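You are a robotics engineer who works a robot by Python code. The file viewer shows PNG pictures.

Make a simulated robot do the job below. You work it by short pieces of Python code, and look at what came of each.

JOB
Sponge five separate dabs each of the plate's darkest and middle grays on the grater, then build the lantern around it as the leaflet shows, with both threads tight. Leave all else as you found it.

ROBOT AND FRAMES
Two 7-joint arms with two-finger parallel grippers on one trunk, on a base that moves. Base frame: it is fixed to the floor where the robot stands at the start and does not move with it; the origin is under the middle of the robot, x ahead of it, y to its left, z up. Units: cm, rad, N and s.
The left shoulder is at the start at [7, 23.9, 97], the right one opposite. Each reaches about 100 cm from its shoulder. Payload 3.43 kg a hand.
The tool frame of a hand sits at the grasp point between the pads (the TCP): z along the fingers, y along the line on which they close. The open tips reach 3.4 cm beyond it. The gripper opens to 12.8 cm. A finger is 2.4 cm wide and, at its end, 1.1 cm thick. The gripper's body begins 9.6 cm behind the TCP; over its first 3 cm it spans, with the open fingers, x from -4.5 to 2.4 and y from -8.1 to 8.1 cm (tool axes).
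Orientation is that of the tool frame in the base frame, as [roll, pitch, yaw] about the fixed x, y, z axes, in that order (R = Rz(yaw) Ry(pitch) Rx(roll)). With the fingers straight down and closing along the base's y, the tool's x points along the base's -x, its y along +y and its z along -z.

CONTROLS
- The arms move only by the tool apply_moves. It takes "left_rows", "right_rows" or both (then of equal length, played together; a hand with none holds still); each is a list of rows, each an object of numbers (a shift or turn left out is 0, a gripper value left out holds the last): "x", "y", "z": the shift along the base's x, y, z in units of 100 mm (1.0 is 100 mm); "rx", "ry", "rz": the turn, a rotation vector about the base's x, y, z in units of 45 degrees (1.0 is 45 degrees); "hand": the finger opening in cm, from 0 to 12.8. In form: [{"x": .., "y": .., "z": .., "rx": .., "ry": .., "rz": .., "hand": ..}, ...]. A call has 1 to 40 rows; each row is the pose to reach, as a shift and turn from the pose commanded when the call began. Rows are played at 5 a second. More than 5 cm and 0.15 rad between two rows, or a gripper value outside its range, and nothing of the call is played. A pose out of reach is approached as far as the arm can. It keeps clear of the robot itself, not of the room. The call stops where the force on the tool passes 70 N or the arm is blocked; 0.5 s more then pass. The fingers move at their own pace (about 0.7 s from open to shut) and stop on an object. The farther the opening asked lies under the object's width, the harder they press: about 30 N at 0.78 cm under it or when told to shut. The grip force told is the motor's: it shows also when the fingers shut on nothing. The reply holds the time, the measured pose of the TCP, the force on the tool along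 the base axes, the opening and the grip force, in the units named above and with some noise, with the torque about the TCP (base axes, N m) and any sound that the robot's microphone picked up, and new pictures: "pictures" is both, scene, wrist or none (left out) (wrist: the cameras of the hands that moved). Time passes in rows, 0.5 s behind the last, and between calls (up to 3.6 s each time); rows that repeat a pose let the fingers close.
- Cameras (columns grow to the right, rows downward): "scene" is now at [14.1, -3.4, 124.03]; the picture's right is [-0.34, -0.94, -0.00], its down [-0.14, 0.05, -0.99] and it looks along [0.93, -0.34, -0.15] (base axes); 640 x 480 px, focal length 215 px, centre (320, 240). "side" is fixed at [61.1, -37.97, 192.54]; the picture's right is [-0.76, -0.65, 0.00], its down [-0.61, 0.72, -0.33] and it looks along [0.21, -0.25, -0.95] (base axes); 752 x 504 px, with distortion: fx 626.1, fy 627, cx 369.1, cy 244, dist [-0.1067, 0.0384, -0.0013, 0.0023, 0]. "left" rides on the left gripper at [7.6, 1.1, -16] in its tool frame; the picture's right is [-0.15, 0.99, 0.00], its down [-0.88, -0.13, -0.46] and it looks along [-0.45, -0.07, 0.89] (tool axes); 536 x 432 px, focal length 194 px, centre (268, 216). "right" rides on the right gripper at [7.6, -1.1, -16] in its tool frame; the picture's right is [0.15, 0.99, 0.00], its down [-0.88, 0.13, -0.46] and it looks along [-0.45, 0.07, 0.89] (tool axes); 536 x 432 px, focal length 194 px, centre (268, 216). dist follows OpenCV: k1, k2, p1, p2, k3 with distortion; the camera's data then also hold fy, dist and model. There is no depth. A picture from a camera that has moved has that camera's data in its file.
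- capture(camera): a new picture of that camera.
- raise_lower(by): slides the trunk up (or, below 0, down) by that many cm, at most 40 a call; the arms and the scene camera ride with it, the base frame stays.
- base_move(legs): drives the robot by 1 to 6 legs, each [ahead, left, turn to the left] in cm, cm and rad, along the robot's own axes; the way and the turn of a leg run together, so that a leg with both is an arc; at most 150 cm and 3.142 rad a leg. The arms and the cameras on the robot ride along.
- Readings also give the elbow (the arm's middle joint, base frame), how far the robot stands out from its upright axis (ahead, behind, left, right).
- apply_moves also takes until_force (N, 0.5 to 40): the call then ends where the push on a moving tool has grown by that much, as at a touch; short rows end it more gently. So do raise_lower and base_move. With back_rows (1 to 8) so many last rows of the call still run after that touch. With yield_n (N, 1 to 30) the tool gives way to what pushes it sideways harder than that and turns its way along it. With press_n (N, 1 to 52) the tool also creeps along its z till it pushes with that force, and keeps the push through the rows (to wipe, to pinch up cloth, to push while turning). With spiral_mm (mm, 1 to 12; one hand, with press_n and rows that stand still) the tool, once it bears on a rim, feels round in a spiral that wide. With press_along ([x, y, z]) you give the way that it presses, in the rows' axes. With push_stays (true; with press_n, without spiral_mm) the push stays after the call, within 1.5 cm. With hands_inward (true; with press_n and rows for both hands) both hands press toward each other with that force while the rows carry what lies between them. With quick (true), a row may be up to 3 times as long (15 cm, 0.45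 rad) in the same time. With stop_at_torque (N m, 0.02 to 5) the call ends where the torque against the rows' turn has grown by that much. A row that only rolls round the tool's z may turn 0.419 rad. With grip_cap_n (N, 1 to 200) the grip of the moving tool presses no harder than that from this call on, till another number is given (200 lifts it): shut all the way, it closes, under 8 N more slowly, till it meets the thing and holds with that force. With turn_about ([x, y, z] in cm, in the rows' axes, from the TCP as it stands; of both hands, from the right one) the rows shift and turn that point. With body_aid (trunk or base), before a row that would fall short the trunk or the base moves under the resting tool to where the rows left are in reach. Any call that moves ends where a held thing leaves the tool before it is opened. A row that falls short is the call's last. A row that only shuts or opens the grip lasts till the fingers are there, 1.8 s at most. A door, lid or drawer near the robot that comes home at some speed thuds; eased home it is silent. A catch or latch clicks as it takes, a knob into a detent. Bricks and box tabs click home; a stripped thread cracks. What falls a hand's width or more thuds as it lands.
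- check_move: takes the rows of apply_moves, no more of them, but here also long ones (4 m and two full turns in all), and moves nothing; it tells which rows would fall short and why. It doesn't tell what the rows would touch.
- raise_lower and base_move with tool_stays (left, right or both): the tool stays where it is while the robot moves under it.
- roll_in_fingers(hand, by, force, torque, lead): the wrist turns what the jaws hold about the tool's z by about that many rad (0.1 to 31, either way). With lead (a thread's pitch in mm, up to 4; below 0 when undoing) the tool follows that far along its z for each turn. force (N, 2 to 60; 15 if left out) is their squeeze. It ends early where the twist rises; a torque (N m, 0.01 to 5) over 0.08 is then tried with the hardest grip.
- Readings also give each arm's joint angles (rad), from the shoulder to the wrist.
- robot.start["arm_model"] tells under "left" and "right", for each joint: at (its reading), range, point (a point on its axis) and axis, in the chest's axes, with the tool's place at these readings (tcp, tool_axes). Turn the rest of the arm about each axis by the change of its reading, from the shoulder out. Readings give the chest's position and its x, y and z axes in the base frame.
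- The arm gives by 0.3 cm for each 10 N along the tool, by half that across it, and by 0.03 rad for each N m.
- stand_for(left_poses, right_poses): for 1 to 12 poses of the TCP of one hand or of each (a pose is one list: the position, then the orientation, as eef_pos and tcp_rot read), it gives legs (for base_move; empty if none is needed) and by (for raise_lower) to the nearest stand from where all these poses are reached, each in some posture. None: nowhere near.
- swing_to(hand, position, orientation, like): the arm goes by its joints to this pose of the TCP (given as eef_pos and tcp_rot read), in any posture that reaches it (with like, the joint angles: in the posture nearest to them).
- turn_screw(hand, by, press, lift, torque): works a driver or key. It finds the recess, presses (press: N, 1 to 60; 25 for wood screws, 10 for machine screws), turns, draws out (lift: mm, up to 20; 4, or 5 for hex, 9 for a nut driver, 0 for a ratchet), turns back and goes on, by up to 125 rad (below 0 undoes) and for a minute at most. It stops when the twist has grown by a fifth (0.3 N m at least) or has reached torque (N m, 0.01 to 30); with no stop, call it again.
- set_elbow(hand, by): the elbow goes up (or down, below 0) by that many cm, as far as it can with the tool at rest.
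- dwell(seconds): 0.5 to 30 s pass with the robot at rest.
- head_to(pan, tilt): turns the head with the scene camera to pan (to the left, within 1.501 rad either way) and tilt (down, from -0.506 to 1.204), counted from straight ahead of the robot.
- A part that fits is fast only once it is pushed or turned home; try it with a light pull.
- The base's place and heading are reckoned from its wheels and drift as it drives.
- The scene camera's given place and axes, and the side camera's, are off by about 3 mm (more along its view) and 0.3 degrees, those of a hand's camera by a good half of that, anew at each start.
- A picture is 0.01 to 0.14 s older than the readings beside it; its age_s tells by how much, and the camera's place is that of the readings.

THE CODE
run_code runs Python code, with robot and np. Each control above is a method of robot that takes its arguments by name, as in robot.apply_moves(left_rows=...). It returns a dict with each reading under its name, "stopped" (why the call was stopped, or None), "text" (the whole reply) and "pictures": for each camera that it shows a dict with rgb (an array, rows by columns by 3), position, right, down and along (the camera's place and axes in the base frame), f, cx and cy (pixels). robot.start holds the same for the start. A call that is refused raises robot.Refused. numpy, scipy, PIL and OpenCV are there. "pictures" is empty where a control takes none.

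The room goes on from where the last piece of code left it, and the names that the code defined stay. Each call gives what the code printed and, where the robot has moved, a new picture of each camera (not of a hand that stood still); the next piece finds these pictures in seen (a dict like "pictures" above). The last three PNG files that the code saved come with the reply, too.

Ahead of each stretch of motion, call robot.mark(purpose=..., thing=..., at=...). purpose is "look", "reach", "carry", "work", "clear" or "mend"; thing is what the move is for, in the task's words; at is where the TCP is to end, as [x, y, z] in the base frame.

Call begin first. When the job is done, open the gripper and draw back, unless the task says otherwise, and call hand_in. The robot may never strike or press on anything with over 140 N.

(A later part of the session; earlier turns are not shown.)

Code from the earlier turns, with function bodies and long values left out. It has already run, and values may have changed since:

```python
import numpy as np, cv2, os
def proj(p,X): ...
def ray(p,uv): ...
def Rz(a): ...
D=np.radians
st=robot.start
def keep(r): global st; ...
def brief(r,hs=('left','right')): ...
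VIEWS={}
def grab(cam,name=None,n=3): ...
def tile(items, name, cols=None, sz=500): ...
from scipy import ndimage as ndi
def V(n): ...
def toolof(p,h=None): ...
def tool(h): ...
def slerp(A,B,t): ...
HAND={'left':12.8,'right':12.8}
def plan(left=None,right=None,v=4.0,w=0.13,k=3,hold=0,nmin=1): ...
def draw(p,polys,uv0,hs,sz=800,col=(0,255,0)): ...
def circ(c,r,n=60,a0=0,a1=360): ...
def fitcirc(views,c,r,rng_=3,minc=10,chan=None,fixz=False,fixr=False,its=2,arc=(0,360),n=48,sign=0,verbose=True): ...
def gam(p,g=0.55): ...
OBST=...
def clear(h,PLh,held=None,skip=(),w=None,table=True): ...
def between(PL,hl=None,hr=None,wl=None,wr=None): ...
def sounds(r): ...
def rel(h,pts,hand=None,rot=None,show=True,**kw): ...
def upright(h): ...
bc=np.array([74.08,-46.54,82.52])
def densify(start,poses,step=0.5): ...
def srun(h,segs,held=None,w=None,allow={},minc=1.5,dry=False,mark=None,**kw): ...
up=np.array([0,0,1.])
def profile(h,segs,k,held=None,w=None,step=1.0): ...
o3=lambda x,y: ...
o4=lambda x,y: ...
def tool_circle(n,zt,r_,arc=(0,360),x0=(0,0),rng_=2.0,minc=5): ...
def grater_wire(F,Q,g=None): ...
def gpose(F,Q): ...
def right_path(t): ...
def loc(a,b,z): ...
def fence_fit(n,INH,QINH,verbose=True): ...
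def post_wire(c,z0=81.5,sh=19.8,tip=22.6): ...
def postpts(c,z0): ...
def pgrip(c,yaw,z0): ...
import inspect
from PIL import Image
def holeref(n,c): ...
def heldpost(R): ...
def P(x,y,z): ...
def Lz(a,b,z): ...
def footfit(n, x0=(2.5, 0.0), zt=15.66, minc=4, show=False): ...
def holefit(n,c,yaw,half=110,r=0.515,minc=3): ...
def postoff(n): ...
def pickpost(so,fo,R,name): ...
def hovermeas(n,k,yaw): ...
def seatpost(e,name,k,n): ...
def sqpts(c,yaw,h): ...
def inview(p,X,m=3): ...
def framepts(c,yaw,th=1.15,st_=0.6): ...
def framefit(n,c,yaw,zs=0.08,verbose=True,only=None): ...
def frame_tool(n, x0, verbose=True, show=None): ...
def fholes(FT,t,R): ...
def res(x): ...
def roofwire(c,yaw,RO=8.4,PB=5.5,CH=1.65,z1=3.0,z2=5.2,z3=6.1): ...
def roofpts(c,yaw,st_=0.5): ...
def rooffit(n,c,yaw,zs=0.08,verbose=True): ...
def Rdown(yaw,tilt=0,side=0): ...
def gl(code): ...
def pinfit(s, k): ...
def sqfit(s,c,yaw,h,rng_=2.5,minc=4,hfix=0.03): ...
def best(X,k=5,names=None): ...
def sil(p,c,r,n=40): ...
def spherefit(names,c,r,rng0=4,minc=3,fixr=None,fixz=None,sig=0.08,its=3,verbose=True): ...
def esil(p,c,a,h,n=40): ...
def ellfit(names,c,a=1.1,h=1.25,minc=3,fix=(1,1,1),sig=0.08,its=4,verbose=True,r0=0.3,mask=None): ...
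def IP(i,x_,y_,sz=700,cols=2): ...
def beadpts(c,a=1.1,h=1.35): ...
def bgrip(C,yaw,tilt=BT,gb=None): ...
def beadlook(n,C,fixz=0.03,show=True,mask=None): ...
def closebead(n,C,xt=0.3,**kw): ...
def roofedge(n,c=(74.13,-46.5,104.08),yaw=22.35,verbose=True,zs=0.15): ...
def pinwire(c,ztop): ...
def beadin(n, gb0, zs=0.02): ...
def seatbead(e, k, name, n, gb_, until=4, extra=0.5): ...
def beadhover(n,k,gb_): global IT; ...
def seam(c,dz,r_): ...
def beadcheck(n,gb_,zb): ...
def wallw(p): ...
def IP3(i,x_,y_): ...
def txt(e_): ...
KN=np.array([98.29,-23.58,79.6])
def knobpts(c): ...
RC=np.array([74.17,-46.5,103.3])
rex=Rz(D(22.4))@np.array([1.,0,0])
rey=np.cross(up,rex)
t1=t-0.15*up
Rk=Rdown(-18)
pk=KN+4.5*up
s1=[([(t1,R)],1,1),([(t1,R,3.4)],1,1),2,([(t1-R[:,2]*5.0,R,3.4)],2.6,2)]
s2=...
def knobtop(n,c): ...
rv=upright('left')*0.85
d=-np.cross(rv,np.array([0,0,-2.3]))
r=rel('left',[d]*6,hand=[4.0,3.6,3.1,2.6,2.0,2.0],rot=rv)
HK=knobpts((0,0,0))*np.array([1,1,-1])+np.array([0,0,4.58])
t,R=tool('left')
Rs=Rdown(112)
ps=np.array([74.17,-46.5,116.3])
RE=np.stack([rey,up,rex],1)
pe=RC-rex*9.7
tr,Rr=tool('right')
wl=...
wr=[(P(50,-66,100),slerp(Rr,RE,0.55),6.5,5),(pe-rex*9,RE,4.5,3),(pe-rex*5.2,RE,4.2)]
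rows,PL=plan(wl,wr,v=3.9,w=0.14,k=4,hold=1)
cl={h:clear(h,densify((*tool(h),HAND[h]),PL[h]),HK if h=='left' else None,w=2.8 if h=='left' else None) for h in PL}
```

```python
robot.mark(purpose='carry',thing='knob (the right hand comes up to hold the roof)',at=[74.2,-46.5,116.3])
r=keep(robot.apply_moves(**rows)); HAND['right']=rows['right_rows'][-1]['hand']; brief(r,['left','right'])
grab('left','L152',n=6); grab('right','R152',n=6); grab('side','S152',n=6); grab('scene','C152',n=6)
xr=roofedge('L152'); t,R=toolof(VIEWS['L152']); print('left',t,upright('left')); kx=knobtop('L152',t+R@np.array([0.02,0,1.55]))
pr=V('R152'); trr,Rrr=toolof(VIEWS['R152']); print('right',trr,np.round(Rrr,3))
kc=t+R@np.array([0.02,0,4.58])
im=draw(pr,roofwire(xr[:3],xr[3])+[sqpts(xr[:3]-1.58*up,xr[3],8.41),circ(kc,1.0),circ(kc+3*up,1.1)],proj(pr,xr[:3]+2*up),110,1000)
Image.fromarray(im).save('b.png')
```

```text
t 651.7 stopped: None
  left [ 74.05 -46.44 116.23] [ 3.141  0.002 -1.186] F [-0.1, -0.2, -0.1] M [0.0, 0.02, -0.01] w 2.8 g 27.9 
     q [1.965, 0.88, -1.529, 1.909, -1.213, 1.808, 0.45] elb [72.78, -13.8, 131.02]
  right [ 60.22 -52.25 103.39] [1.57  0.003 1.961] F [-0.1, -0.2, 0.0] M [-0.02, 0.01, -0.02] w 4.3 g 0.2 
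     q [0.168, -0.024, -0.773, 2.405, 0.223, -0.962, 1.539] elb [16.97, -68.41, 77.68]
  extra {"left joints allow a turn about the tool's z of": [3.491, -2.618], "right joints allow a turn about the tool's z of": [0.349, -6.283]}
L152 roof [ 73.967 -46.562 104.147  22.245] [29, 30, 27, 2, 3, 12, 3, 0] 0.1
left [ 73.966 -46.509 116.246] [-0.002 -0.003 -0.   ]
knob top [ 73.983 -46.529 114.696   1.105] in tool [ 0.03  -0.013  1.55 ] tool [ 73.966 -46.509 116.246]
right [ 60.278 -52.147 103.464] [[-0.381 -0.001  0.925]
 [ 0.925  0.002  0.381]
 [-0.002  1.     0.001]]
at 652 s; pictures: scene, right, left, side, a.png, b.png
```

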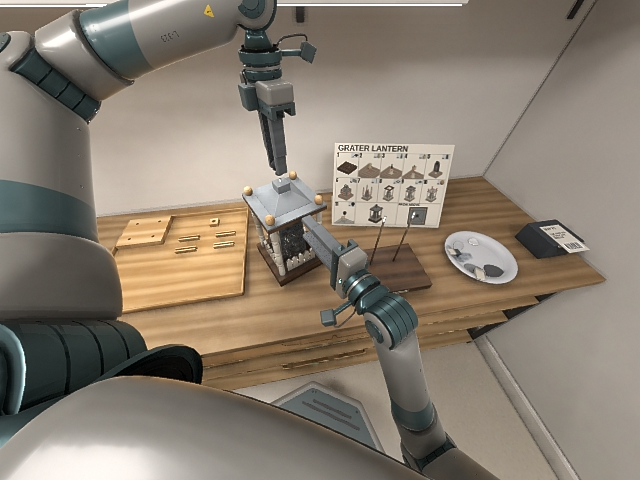

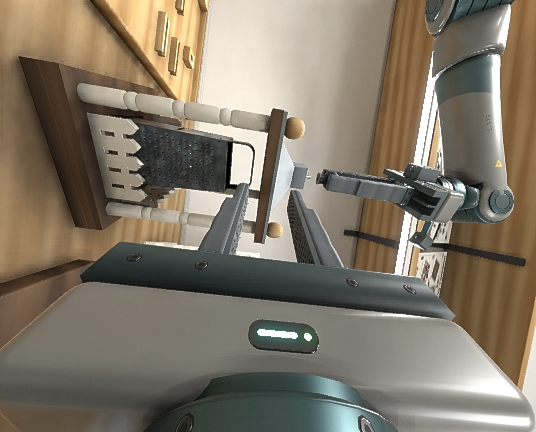

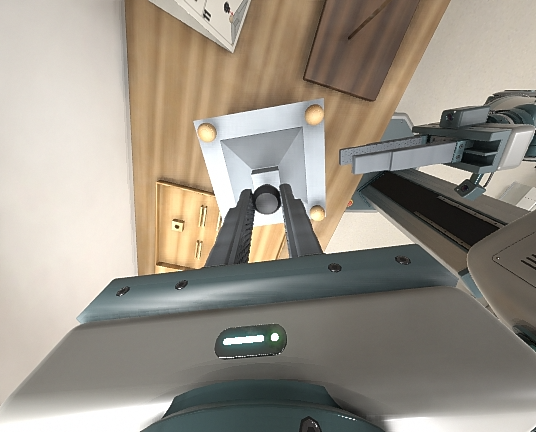

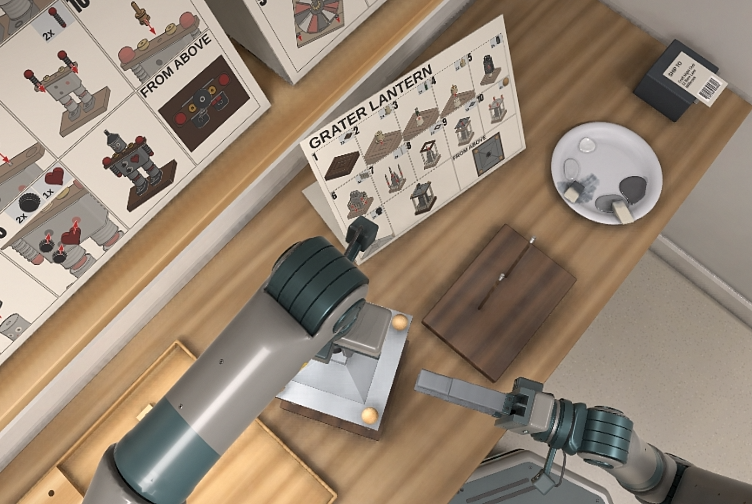

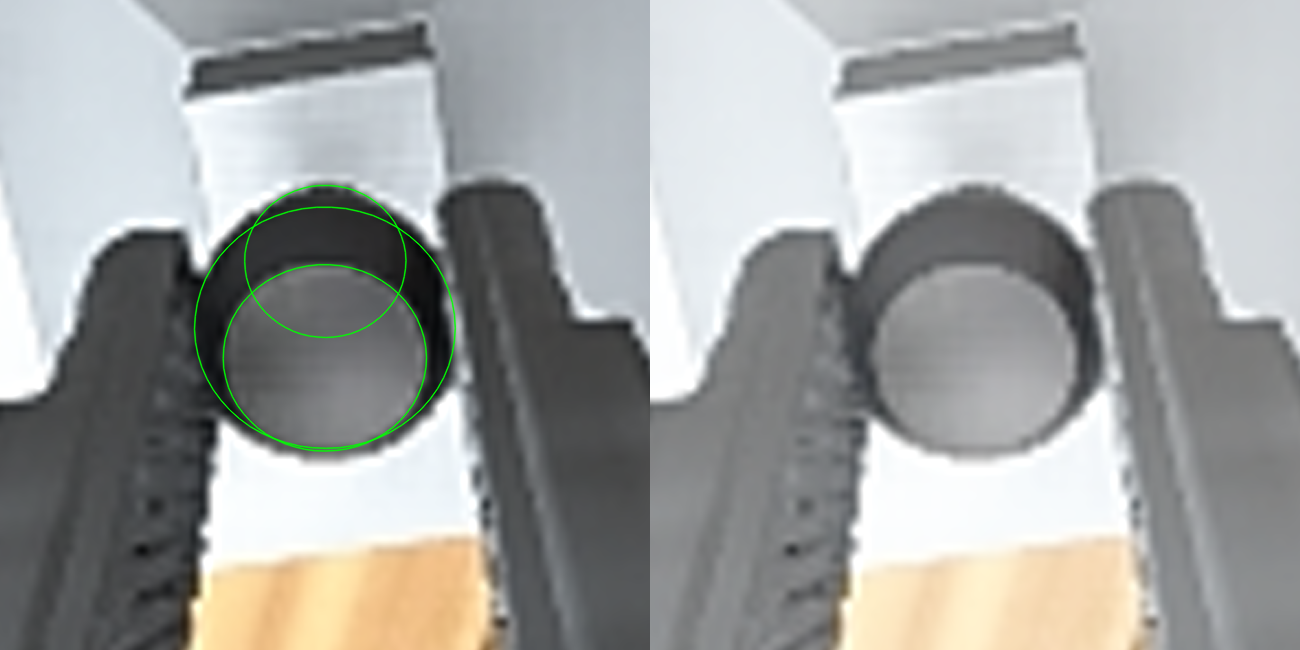

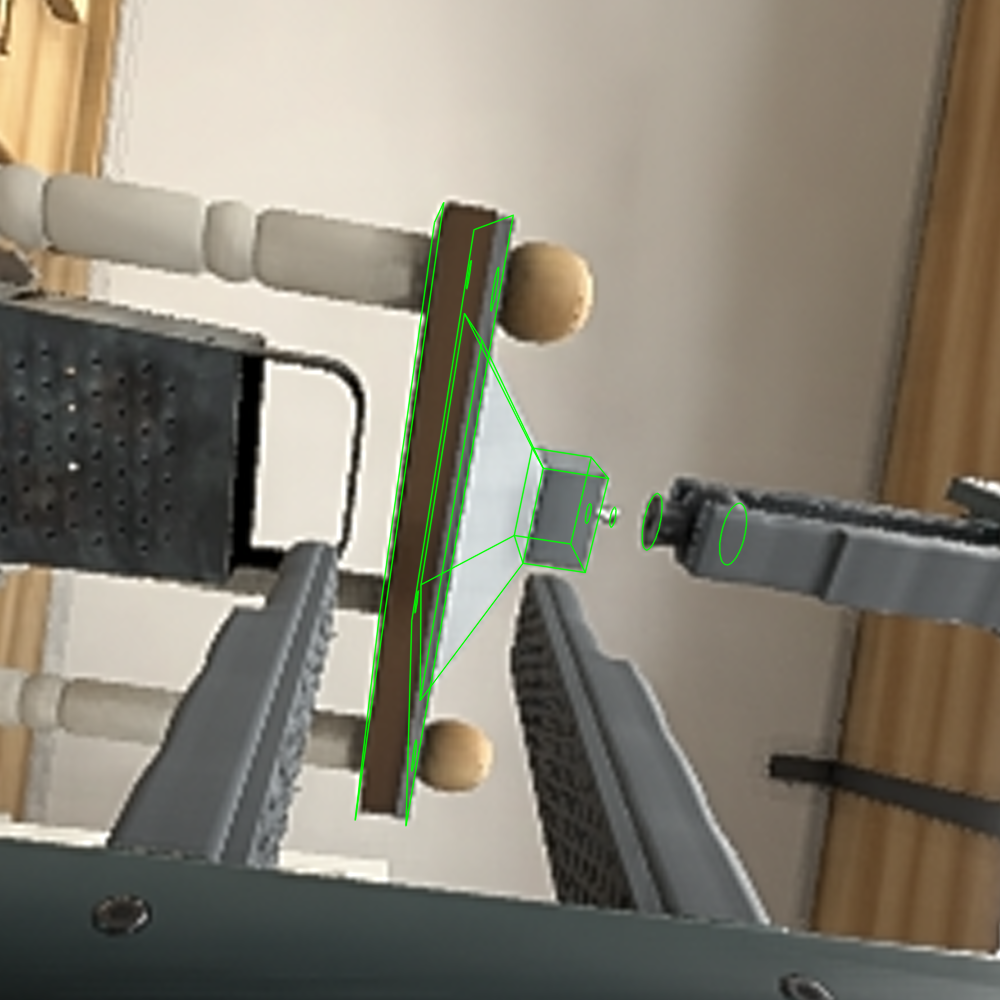

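```python
def edgeheights(n,zt):
    p_=V(n); t_,R_=toolof(VIEWS[n]); ys=np.arange(-1.6,1.6,0.02); out=[]
    for xt in (3.2,4.0,4.8):
        uv=proj(p_,np.c_[np.full_like(ys,xt),ys,np.full_like(ys,zt)]@R_.T+t_); out.append(np.stack([ndi.map_coordinates(p_['rgb'][...,c_].astype(float),[uv[:,1],uv[:,0]],order=1) for c_ in range(3)],1))
    return ys,np.mean(out,0)
trr,Rrr=toolof(VIEWS['R152']); zt=(Rrr.T@(xr[:3]-Rz(D(xr[3]))@np.array([8.41,0,0])-trr)); print('edge in right tool',zt)
ys,pf=edgeheights('R152',zt[2]); print(np.round(np.c_[ys,pf][::4],2))
```

```text
edge in right tool [-0.033  0.679  6.375]
[[ -1.6  228.89 222.   208.43]
 [ -1.52 228.85 222.   208.91]
 [ -1.44 228.8  222.07 208.98]
 [ -1.36 228.94 222.14 209.  ]
 [ -1.28 229.34 222.03 209.02]
 [ -1.2  231.78 224.73 211.98]
 [ -1.12 241.47 236.89 227.17]
 [ -1.04 230.   227.76 221.5 ]
 [ -0.96  99.33  91.7   81.34]
 [ -0.88  62.6   50.99  39.04]
 [ -0.8   65.63  50.96  37.65]
 [ -0.72  79.22  62.39  46.85]
 [ -0.64  80.24  62.1   45.26]
 [ -0.56  81.16  62.09  44.76]
 [ -0.48  82.36  62.64  45.3 ]
 [ -0.4   82.89  62.91  45.51]
 [ -0.32  83.06  62.92  45.46]
 [ -0.24  82.96  62.98  45.57]
 [ -0.16  82.12  62.54  45.47]
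 [ -0.08  80.5   61.42  44.8 ]
 [  0.    79.25  60.39  44.43]
 [  0.08  77.85  59.76  44.34]
 [  0.16  74.47  57.98  44.03]
 [  0.24  70.    56.69  45.43]
 [  0.32  76.46  67.75  59.98]
 [  0.4  103.52 100.45  96.25]
 [  0.48 104.94 105.94 104.18]
 [  0.56  97.47 100.94 100.59]
 [  0.64  93.8   98.14  98.68]
 [  0.72 143.52 148.84 149.64]
 [  0.8  205.16 211.34 212.45]
 [  0.88 213.57 219.9  221.46]
 [  0.96 208.14 214.78 216.64]
 [  1.04 209.94 216.46 218.06]
 [  1.12 212.06 217.86 218.74]
 [  1.2  212.64 217.56 217.51]
 [  1.28 209.44 212.96 211.99]
 [  1.36 206.64 209.57 207.44]
 [  1.44 204.88 207.57 204.75]
 [  1.52 205.8  207.9  204.77]]
at 652 s; pictures: none, as the robot has not moved
```

```python
dz=-0.15; adv=Rrr[:,2].copy(); adv[2]=0
robot.mark(purpose='reach',thing='roof edge, to hold the lantern still',at=[round(float(v),1) for v in trr+adv*5.05+dz*up])
r=rel('right',[adv*0.8+dz*up,adv*2.3+dz*up,adv*3.8+dz*up,adv*4.7+dz*up,adv*5.05+dz*up],hand=[4.0,3.7,3.4,3.1,3.0],until_force=3)
if not r['stopped']:
    grab('right','R153',n=6); trr2,Rrr2=toolof(VIEWS['R153']); ys,pf=edgeheights('R153',1.33); g_=pf.mean(1); gr=np.gradient(g_)
    lo=ys[ys<-0.4][np.argmin(gr[ys<-0.4])]; hi=ys[ys>0.62][np.argmax(gr[ys>0.62])]; print('edge from',lo,'to',hi,'mid',(lo+hi)/2,trr2)
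    Image.fromarray(tile([(V('R153'),(280,170),110)],None,1,800)).save('a.png')
```

```text
rows 5 None | pos [64.95, -50.21, 103.21] [1.57, 0.004, 1.963] F [-0.4, -0.7, -0.3] M [-0.01, 0.02, -0.01] w 3.07 g 0.1 []
edge from -0.8799999999999994 to 0.9600000000000022 mid 0.04000000000000137 [ 65.072 -50.248 103.194]
at 654 s; pictures: scene, right, side, a.png
```

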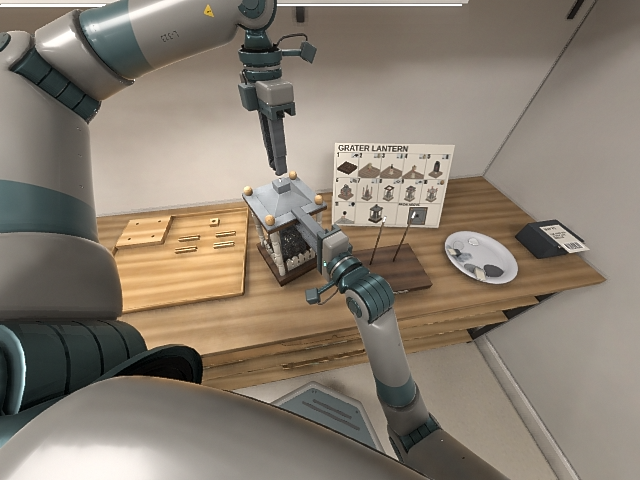

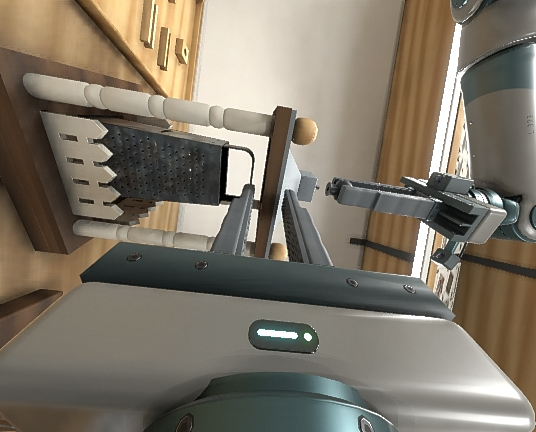

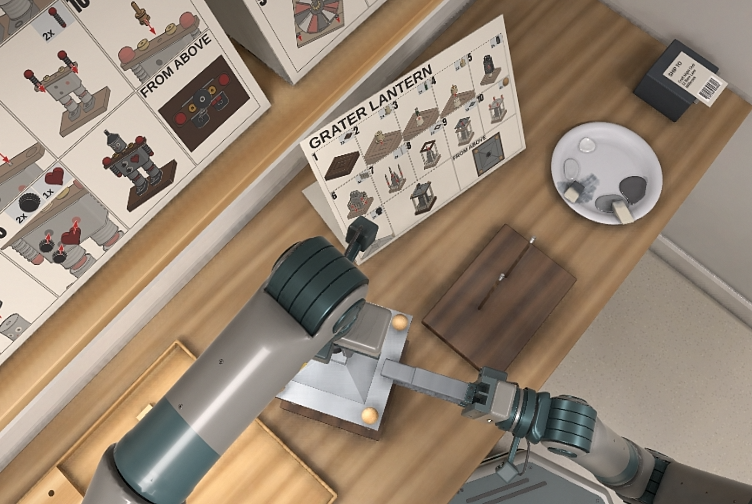

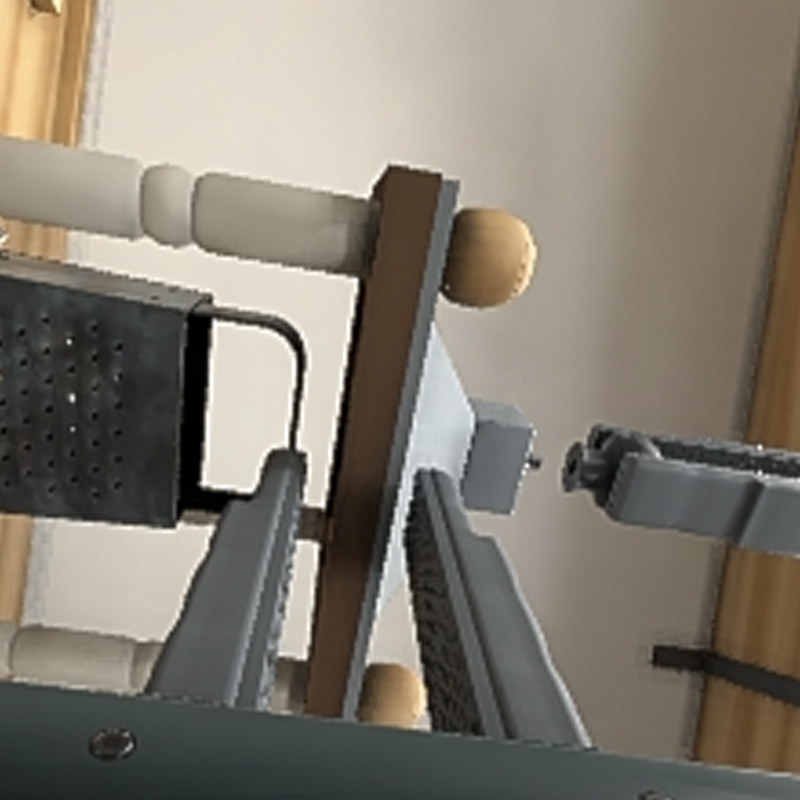

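```python
r=rel('right',[(0,0,0)]*7,hand=[2.6,2.1,1.6,0.9,0.9,0.9,0.9],grip_cap_n=20); print(r.get('right_mean force'))
grab('left','L154',n=8); grab('right','R154',n=8); grab('side','S154',n=6)
xr=roofedge('L154'); t,R=toolof(VIEWS['L154']); print('left',t,upright('left')); kx=knobtop('L154',t+R@np.array([0.02,0,1.55])); kc=t+R@np.array([0.025,0,4.58]); print('stud-knob (left cam)',xr[:2]-kc[:2],'gap',kc[2]-xr[2]-6.15)
pr=V('R154'); uv0=proj(pr,np.r_[xr[:2],110.9]); IT=[(pr,uv0,22)]; print(uv0)
Image.fromarray(np.hstack([tile([(gam(pr,0.75),uv0,22)],None,1,750),draw(V('L154'),roofwire(xr[:3],xr[3]),(262,170),80,750)])).save('b.png')
```

```text
rows 7 None | pos [64.89, -50.32, 103.36] [1.569, 0.002, 1.964] F [-0.2, 0.8, 4.0] M [0.03, 0.0, -0.02] w 1.56 g 19.0 []
[-0.09, 0.29, 3.54]
L154 roof [ 73.948 -46.597 104.159  22.279] [30, 30, 24, 2, 4, 12, 4, 0] 0.1
left [ 73.948 -46.49  116.266] [-0.002 -0.003 -0.   ]
knob top [ 73.965 -46.511 114.716   1.104] in tool [ 0.032 -0.012  1.55 ] tool [ 73.948 -46.49  116.266]
stud-knob (left cam) [ 0.008 -0.095] gap 1.3764847016031947
[321.101 188.106]
at 664 s; pictures: scene, right, side, a.png, b.png
```

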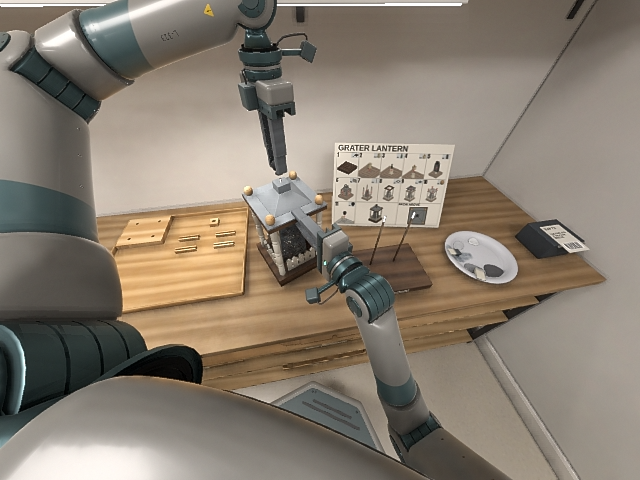

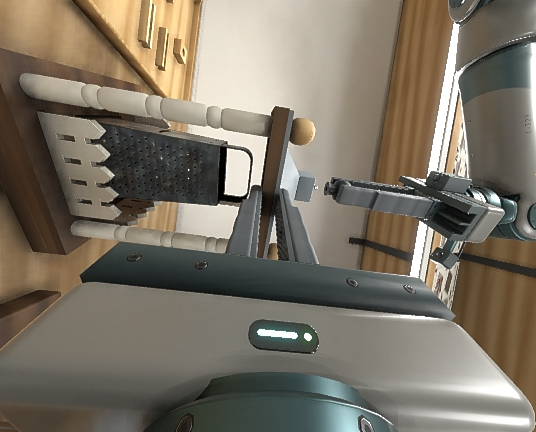

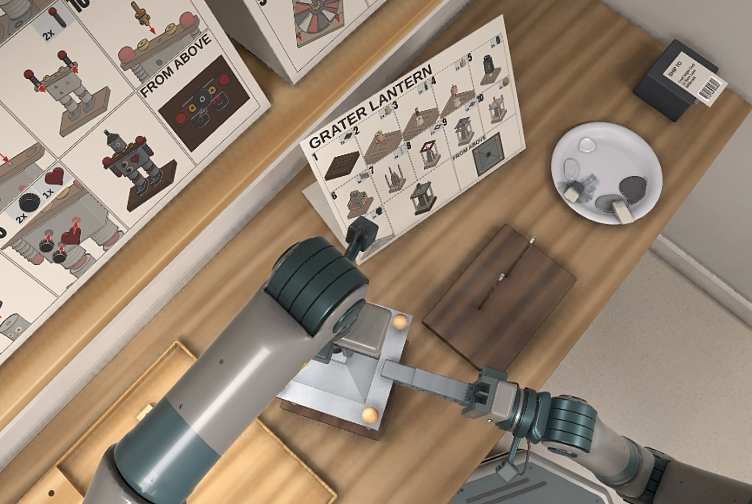

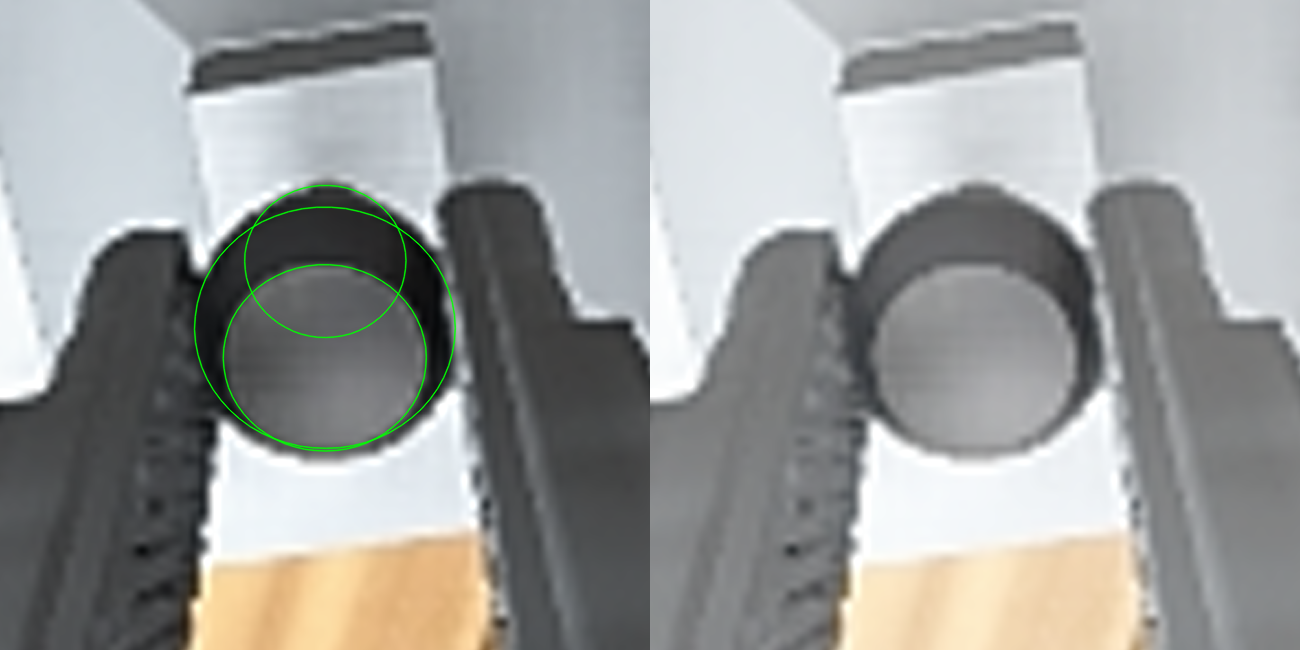

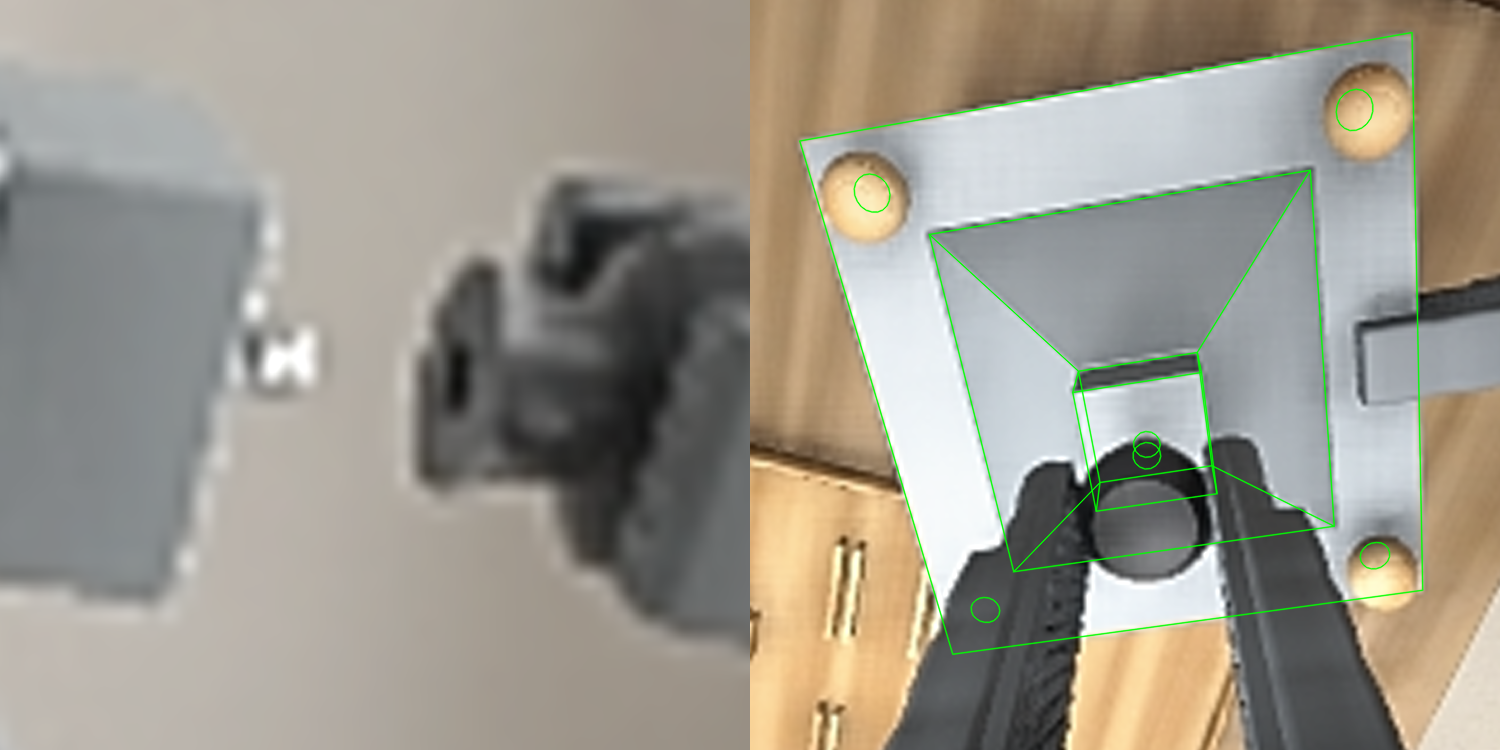

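```python
def onplane(pu,c_,n_):
    o_,d_=ray(*pu); return o_+d_*((c_-o_)@n_)/(d_@n_)
c0=np.r_[xr[:2],110.0]
A=[onplane(IP(0,x_,y_,750,1),c0,rex) for x_,y_ in ((312,364),(270,359),(458,378),(482,258),(437,490))]
for a_ in A: print(np.round(a_,2),'lateral',round(float((a_-c0)@rey),3))
kf=fitcirc([pr],np.r_[c0[:2],A[2][2]],1.0,rng_=1.0,minc=4,fixr=True,arc=(-40,90),verbose=True)
```

```text
[ 73.94 -46.59 110.37] lateral 0.01
[ 73.95 -46.6  110.02] lateral -0.0
[ 73.92 -46.53 111.58] lateral 0.073
[ 73.54 -45.6  111.48] lateral 1.075
[ 74.29 -47.42 111.69] lateral -0.891
[ 76.737 -46.175 112.573   1.   ] [48] 0.034254278393997445
at 664 s; pictures: none, as the robot has not moved
```

```python
zb=toolof(VIEWS['L154'])[0][2]; d=np.array([0.005,-0.075,0])
robot.mark(purpose='work',thing='knob onto the roof stud',at=[74.0,-46.6,114.8])
zs=[-0.5,-0.9,-1.05]+list(-np.arange(1.17,2.5,0.12))
r=rel('left',[d+z_*up for z_ in zs],until_force=3); print(r['stopped'],r['right_wrist_force'],r["left joints allow a turn about the tool's z of"])
def knobstate(n):
    grab('left','L'+n,n=6); grab('right','R'+n,n=8); xr_=roofedge('L'+n); t_,R_=toolof(VIEWS['L'+n]); kc_=t_+R_@np.array([0.0,0,4.58])
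    print('tool',t_,upright('left'),'stud - tool axis',xr_[:2]-kc_[:2],'knob foot over cupola',round(kc_[2]-xr_[2]-5.2,2))
    p_=V('R'+n); Image.fromarray(np.hstack([tile([(gam(p_,0.75),uv0,22)],None,1,650),tile([(gam(V('L'+n),0.75),(266,195),36)],None,1,650)])).save('a.png'); return xr_
xr=knobstate('155'); print('down',zb-toolof(VIEWS['L155'])[0][2])
```

```text
rows 15 stopped in row 13 (left hand): the force | pos [74.14, -46.6, 114.22] [3.141, 0.002, -1.186] F [-0.6, 0.4, 0.3] M [0.04, 0.02, -0.02] w 2.8 g 28.7 []
stopped in row 13 (left hand): the force on the tool changed by as much as was asked; the commanded pose now lies on the row's line, as far along as the tool got [0.9, 0.1, -0.3] [3.491, -2.618]
L155 roof [ 74.126 -46.665 104.159  22.153] [29, 28, 23, 2, 1, 12, 1, 0] 0.1
tool [ 74.082 -46.618 114.277] [-0.002 -0.002 -0.   ] stud - tool axis [ 0.052 -0.055] knob foot over cupola 0.34
down 1.9891058980830962
at 669 s; pictures: scene, left, side, a.png
```

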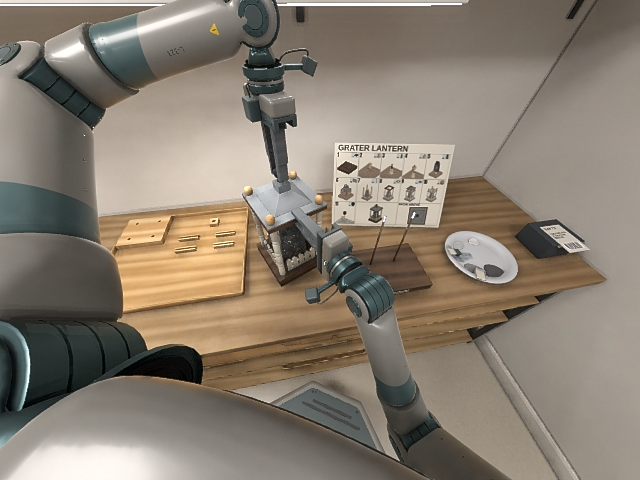

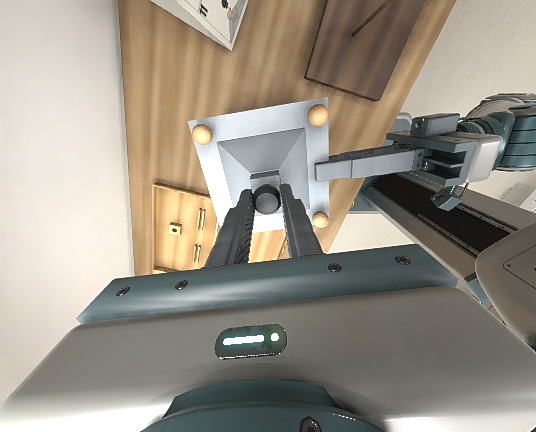

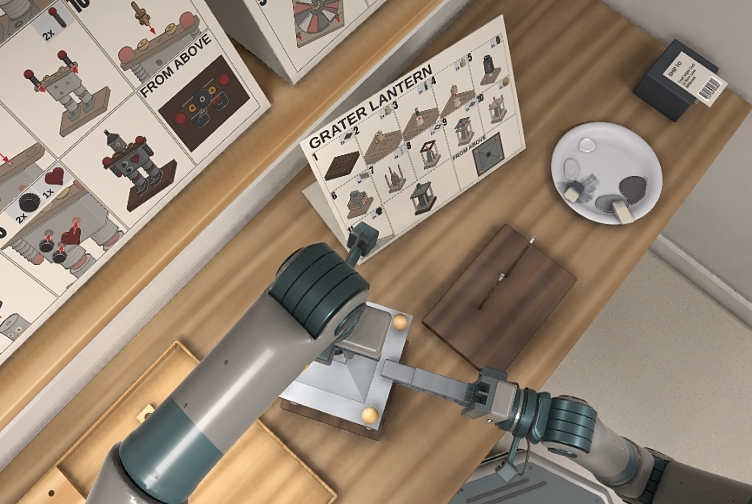

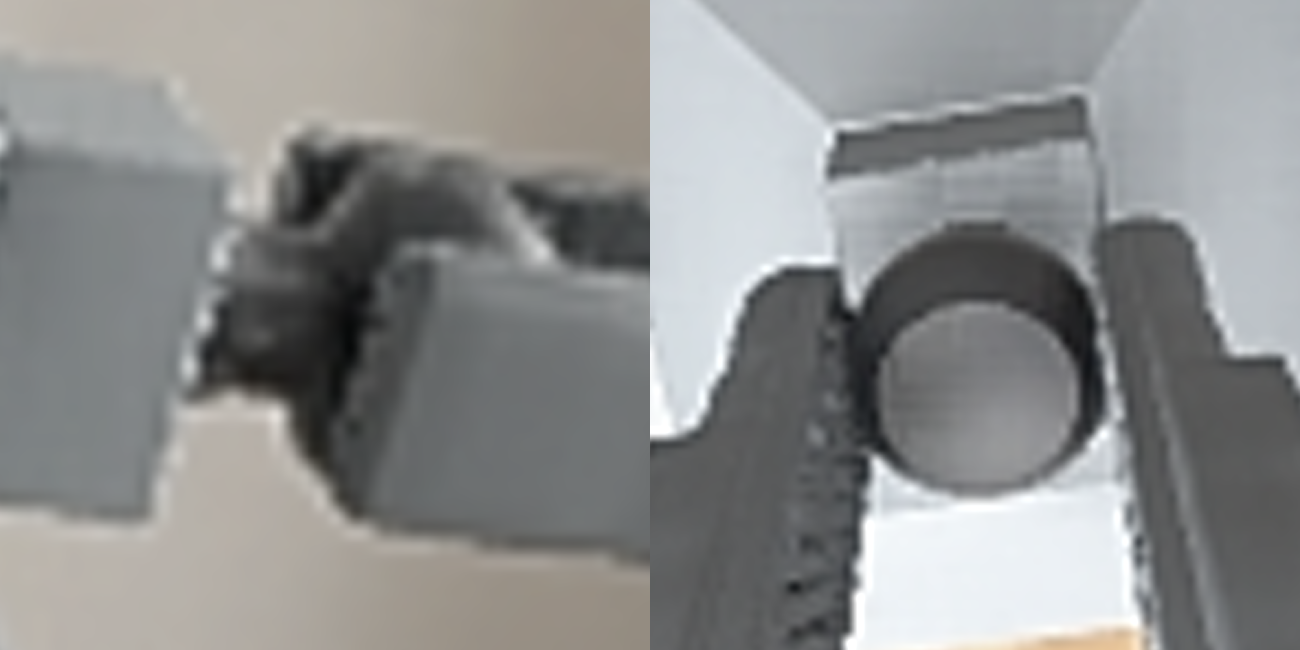

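```python
angs=np.r_[0.12,0.3,np.arange(0.55,2.9,0.27),3.0]
rows_=[dict(rz=float(-a_/(np.pi/4))) for a_ in angs]; print(robot.check_move(left_rows=rows_)['text'])
t,R=tool('left'); print({k:v[0] for k,v in clear('left',[(t,Rz(-a_)@R,2.8) for a_ in np.linspace(0,3,20)],HK).items() if v[0]<6}, min(between({'left':[(t,Rz(-a_)@R,4.0)]})[0] for a_ in (0,0.8,1.6,2.4,3)))
robot.mark(purpose='work',thing='knob, screwing it on',at=[74.1,-46.6,114.1])
zb=t[2]; y0=st['left_tcp_rot'][2]
r=keep(robot.apply_moves(left_rows=rows_,press_n=4,stop_at_torque=0.15)); brief(r,['left','right']); print(r['stopped'],sounds(r),'turned',(y0-r['left_tcp_rot'][2])%(2*np.pi))
xr=knobstate('156'); print('down',zb-toolof(VIEWS['L156'])[0][2])
```

```text
every row is in reach
{'shelf': 4.4, 'roof': 0.4} 6.7
t 674.5 stopped: None
  left [ 74.14 -46.61 114.17] [3.14  0.006 2.098] F [0.6, -1.8, 1.7] M [0.05, -0.03, 0.06] w 2.8 g 28.2 
     q [1.676, 0.855, -1.176, 1.939, -1.328, 1.979, -2.477] elb [74.5, -15.78, 123.94]
  right [ 64.87 -50.26 103.43] [1.571 0.003 1.964] F [-0.3, 2.9, -0.4] M [0.02, 0.02, 0.08] w 1.55 g 18.9 
     q [0.225, -0.103, -0.787, 2.267, 0.208, -0.92, 1.531] elb [21.12, -66.78, 78.74]
  extra {"left joints allow a turn about the tool's z of": [0.524, -5.585]}
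None [] turned 2.9991853071795864
L156 roof [ 74.165 -46.679 104.075  22.193] [30, 0, 24, 30, 0, 0, 2, 11] 0.19
tool [ 74.175 -46.693 114.151] [0.004 0.004 0.   ] stud - tool axis [-0.029  0.032] knob foot over cupola 0.3
down 0.11689742946524007
at 677 s; pictures: scene, left, side, a.png
```

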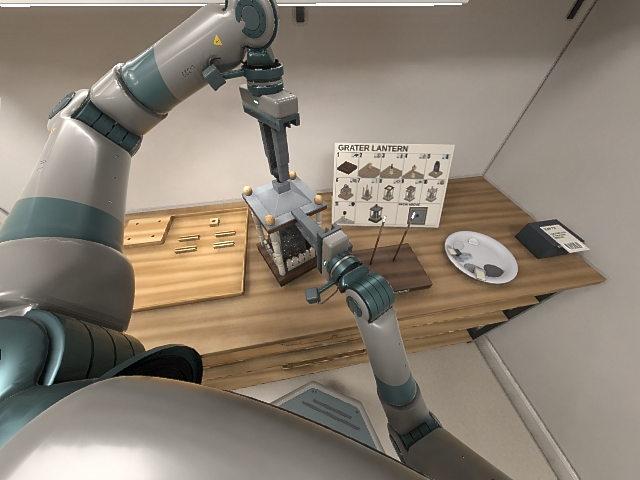

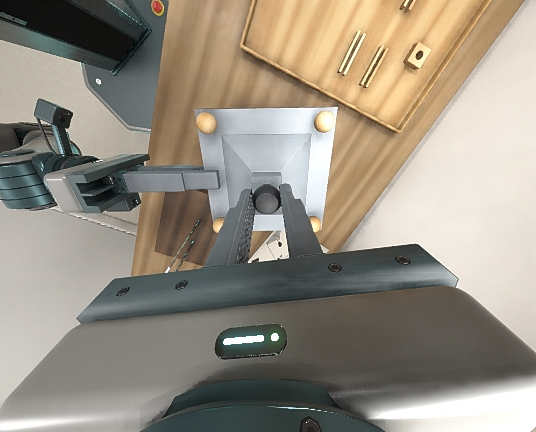

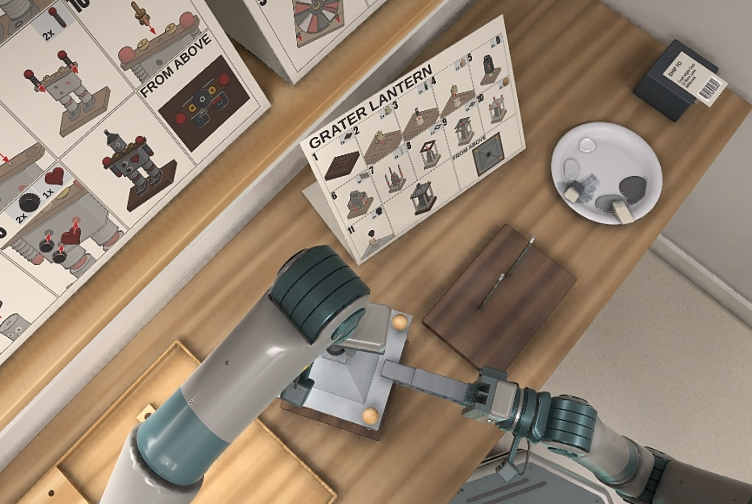

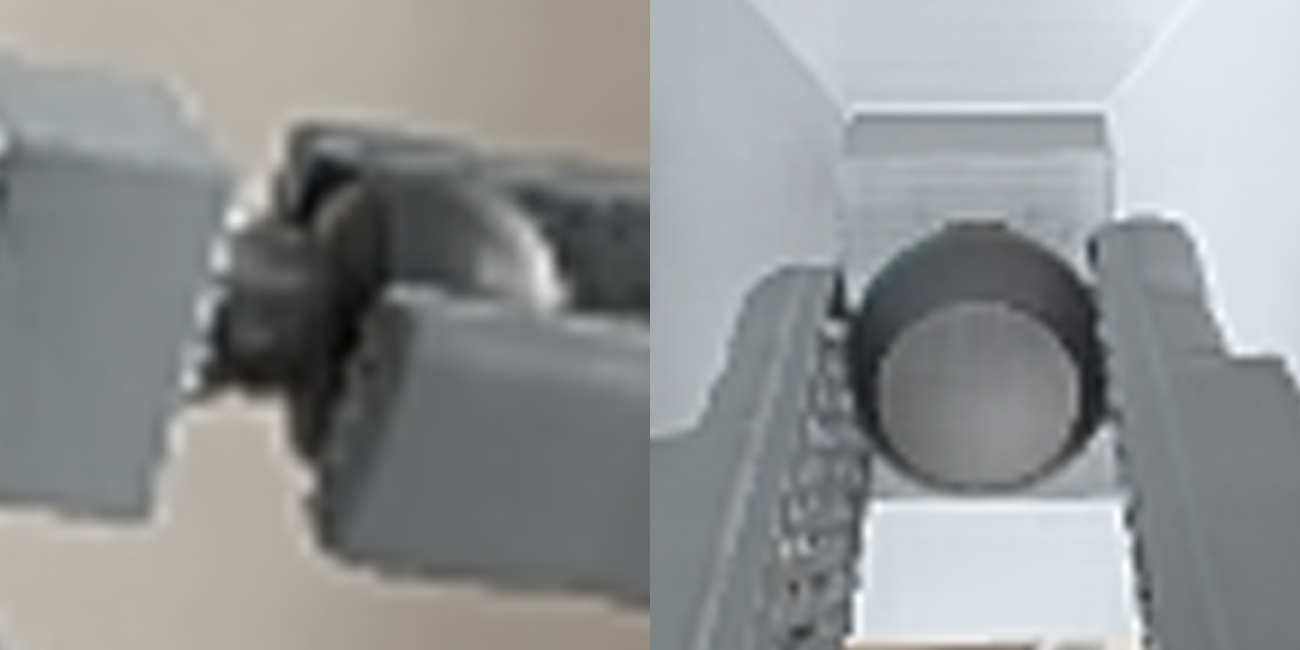

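```python
import inspect
print(tool('left'))
print(tool('right'))
print(st.keys() if isinstance(st,dict) else type(st))
print([k for k in VIEWS.keys()][-12:])
```

```text
(array([ 74.178, -46.693, 114.155]), array([[-0.5  ,  0.866,  0.004],
       [ 0.866,  0.5  , -0.005],
       [-0.006,  0.001, -1.   ]]))
(array([ 65.   , -50.186, 103.295]), array([[-0.384, -0.001,  0.923],
       [ 0.923,  0.001,  0.384],
       [-0.001,  1.   ,  0.001]]))
dict_keys(['stopped', 'text', 'clock', 'left_eef_pos', 'left_tcp_rot', 'left_wrist_force', 'left_moment', 'left_width', 'left_grip_force', 'left_joint angles', 'left_elbow', 'right_eef_pos', 'right_tcp_rot', 'right_wrist_force', 'right_moment', 'right_width', 'right_grip_force', 'right_joint angles', 'right_elbow', "left joints allow a turn about the tool's z of", 'trunk travel left (down, up)', 'robot x, y, heading', 'stands out', 'chest position', 'chest axes', 'head pan, tilt', 'pictures'])
['L152', 'R152', 'S152', 'C152', 'R153', 'L154', 'R154', 'S154', 'L155', 'R155', 'L156', 'R156']
at 679 s; pictures: none, as the robot has not moved
```

```python
robot.mark(purpose='work',thing='knob',at=[74.15,-46.65,113.9])
r=keep(robot.roll_in_fingers(hand='left',by=14.0,force=20,torque=0.3,lead=1.25))
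brief(r); print(sounds(r))
xr=knobstate('157')
```

```text
t 732.4 stopped: None
  left [ 74.07 -46.5  113.96] [ 3.137 -0.003 -2.478] F [0.7, 0.2, -0.2] M [-0.03, 0.01, 0.01] w 4.44 g 0.1 
     q [1.642, 0.843, -1.134, 1.932, -1.332, 2.009, -0.763] elb [74.7, -16.21, 122.91]
  right [ 64.87 -50.29 103.43] [1.571 0.003 1.962] F [0.0, 0.2, 1.0] M [0.05, 0.01, 0.02] w 1.55 g 18.7 
     q [0.225, -0.105, -0.787, 2.269, 0.206, -0.925, 1.531] elb [21.32, -66.36, 78.29]
  extra {'fingers rolled': 13.998, 'strokes': 6, 'left_mean force': [0.16, 0.25, 0.15], 'right_mean force': [-0.04, -0.02, 0.06]}
['fingers rolled: 13.998', 'strokes: 6']
L157 roof [ 74.173 -46.595 104.205  22.196] [1, 29, 26, 21, 0, 2, 6, 0] 0.11
tool [ 74.118 -46.616 114.026] [-0.002 -0.005 -0.   ] stud - tool axis [0.079 0.006] knob foot over cupola 0.04
at 735 s; pictures: scene, left, side, a.png
```

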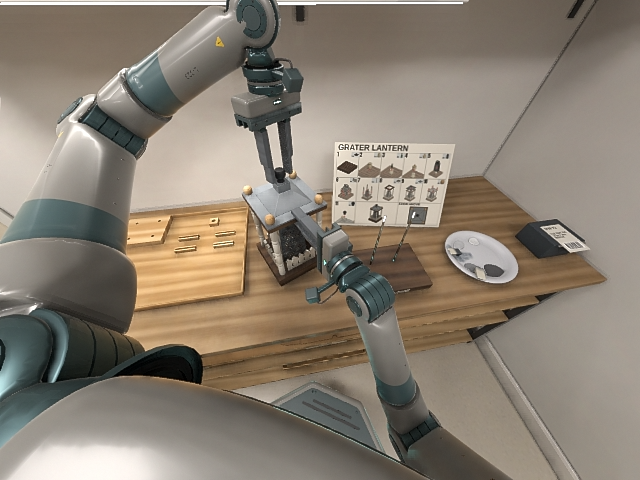

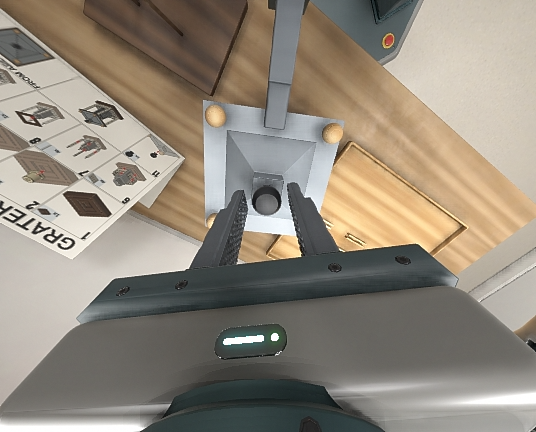

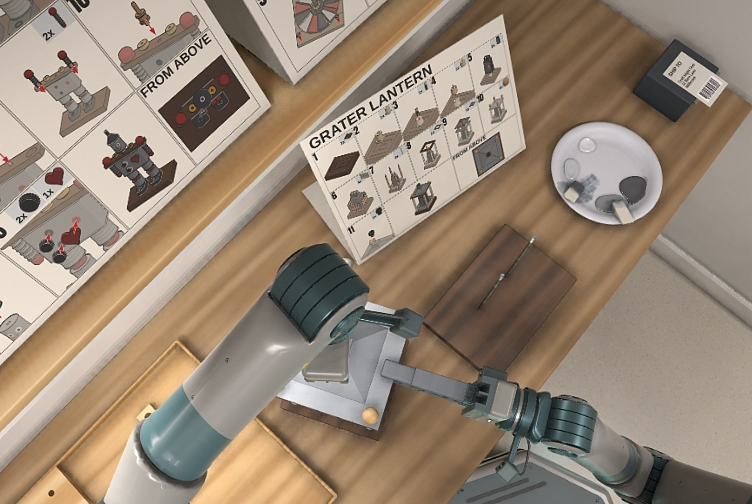

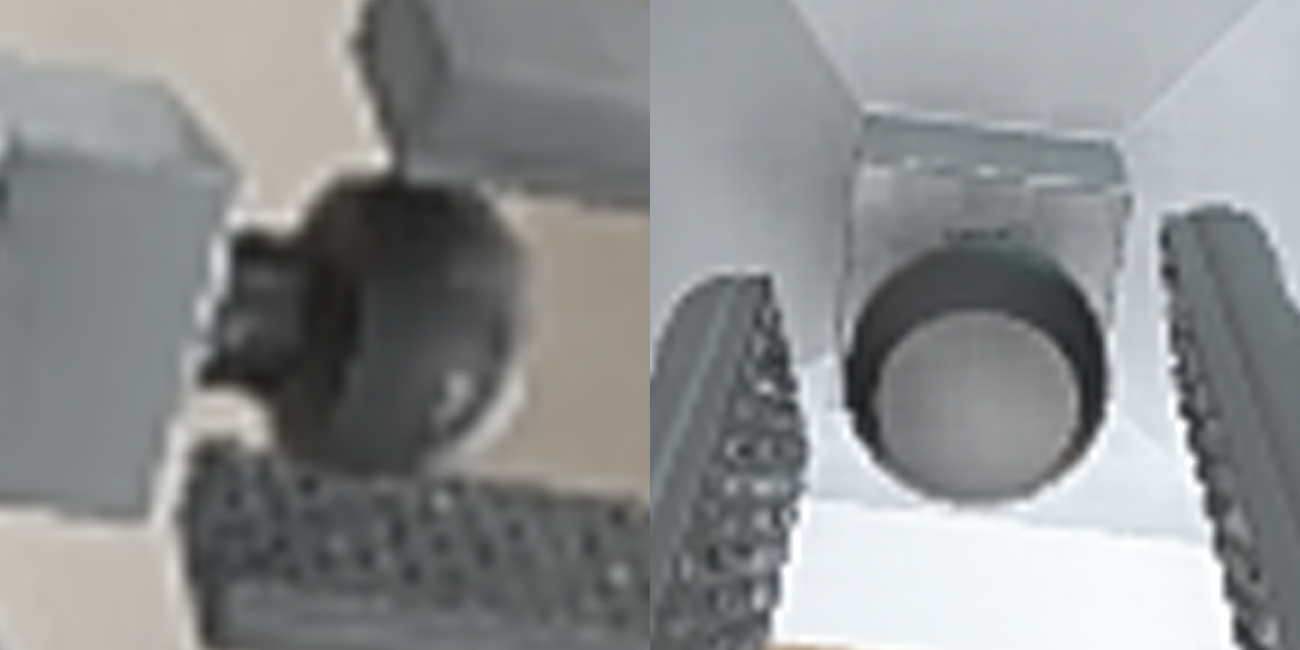

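```python
ims=[tile([(gam(V(n),0.75),uv0,20)],None,1,520) for n in ['R155','R156','R157']]
Image.fromarray(np.hstack(ims)).save('a.png')
print(r['text'])
for n in ['R155','R156','R157']:
    p=V(n); print(n,p['position'],[np.round(proj(p,np.array([74.17,-46.6,z])),2) for z in (109.3,109.8,112.3)])
```

```text
clock: 732.4
left_eef_pos: [74.07, -46.5, 113.96]
left_tcp_rot: [3.137, -0.003, -2.478]
left_wrist_force: [0.7, 0.2, -0.2]
left_mean force: [0.16, 0.25, 0.15]
left_moment: [-0.03, 0.01, 0.01]
left_width: 4.44
left_grip_force: 0.1
left_joint angles: [1.642, 0.843, -1.134, 1.932, -1.332, 2.009, -0.763]
left_elbow: [74.7, -16.21, 122.91]
right_eef_pos: [64.87, -50.29, 103.43]
right_tcp_rot: [1.571, 0.003, 1.962]
right_wrist_force: [0.0, 0.2, 1.0]
right_mean force: [-0.04, -0.02, 0.06]
right_moment: [0.05, 0.01, 0.02]
right_width: 1.55
right_grip_force: 18.7
right_joint angles: [0.225, -0.105, -0.787, 2.269, 0.206, -0.925, 1.531]
right_elbow: [21.32, -66.36, 78.29]
trunk travel left (down, up): [-67.5, 26.5]
robot x, y, heading: [14.28, -41.74, -0.559]
stands out: [60.0, 29.9, 62.4, 30.3]
chest position: [14.91, -42.09, 119.23]
chest axes: [[0.8468, -0.5318, -0.0032], [0.5318, 0.8468, -0.0016], [0.0036, -0.0003, 1.0]]
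head pan, tilt: [0.353, 0.85]
fingers rolled: 13.998
strokes: 6
R155 [ 47.47  -49.47  102.174] [array([309.51, 185.91]), array([313.02, 186.43]), array([330.42, 189.01])]
R156 [ 47.3   -49.46  102.065] [array([310.07, 187.09]), array([313.56, 187.61]), array([330.84, 190.17])]
R157 [ 47.34  -49.5   102.115] [array([310.01, 186.37]), array([313.5 , 186.89]), array([330.82, 189.47])]
at 735 s; pictures: a.png
```

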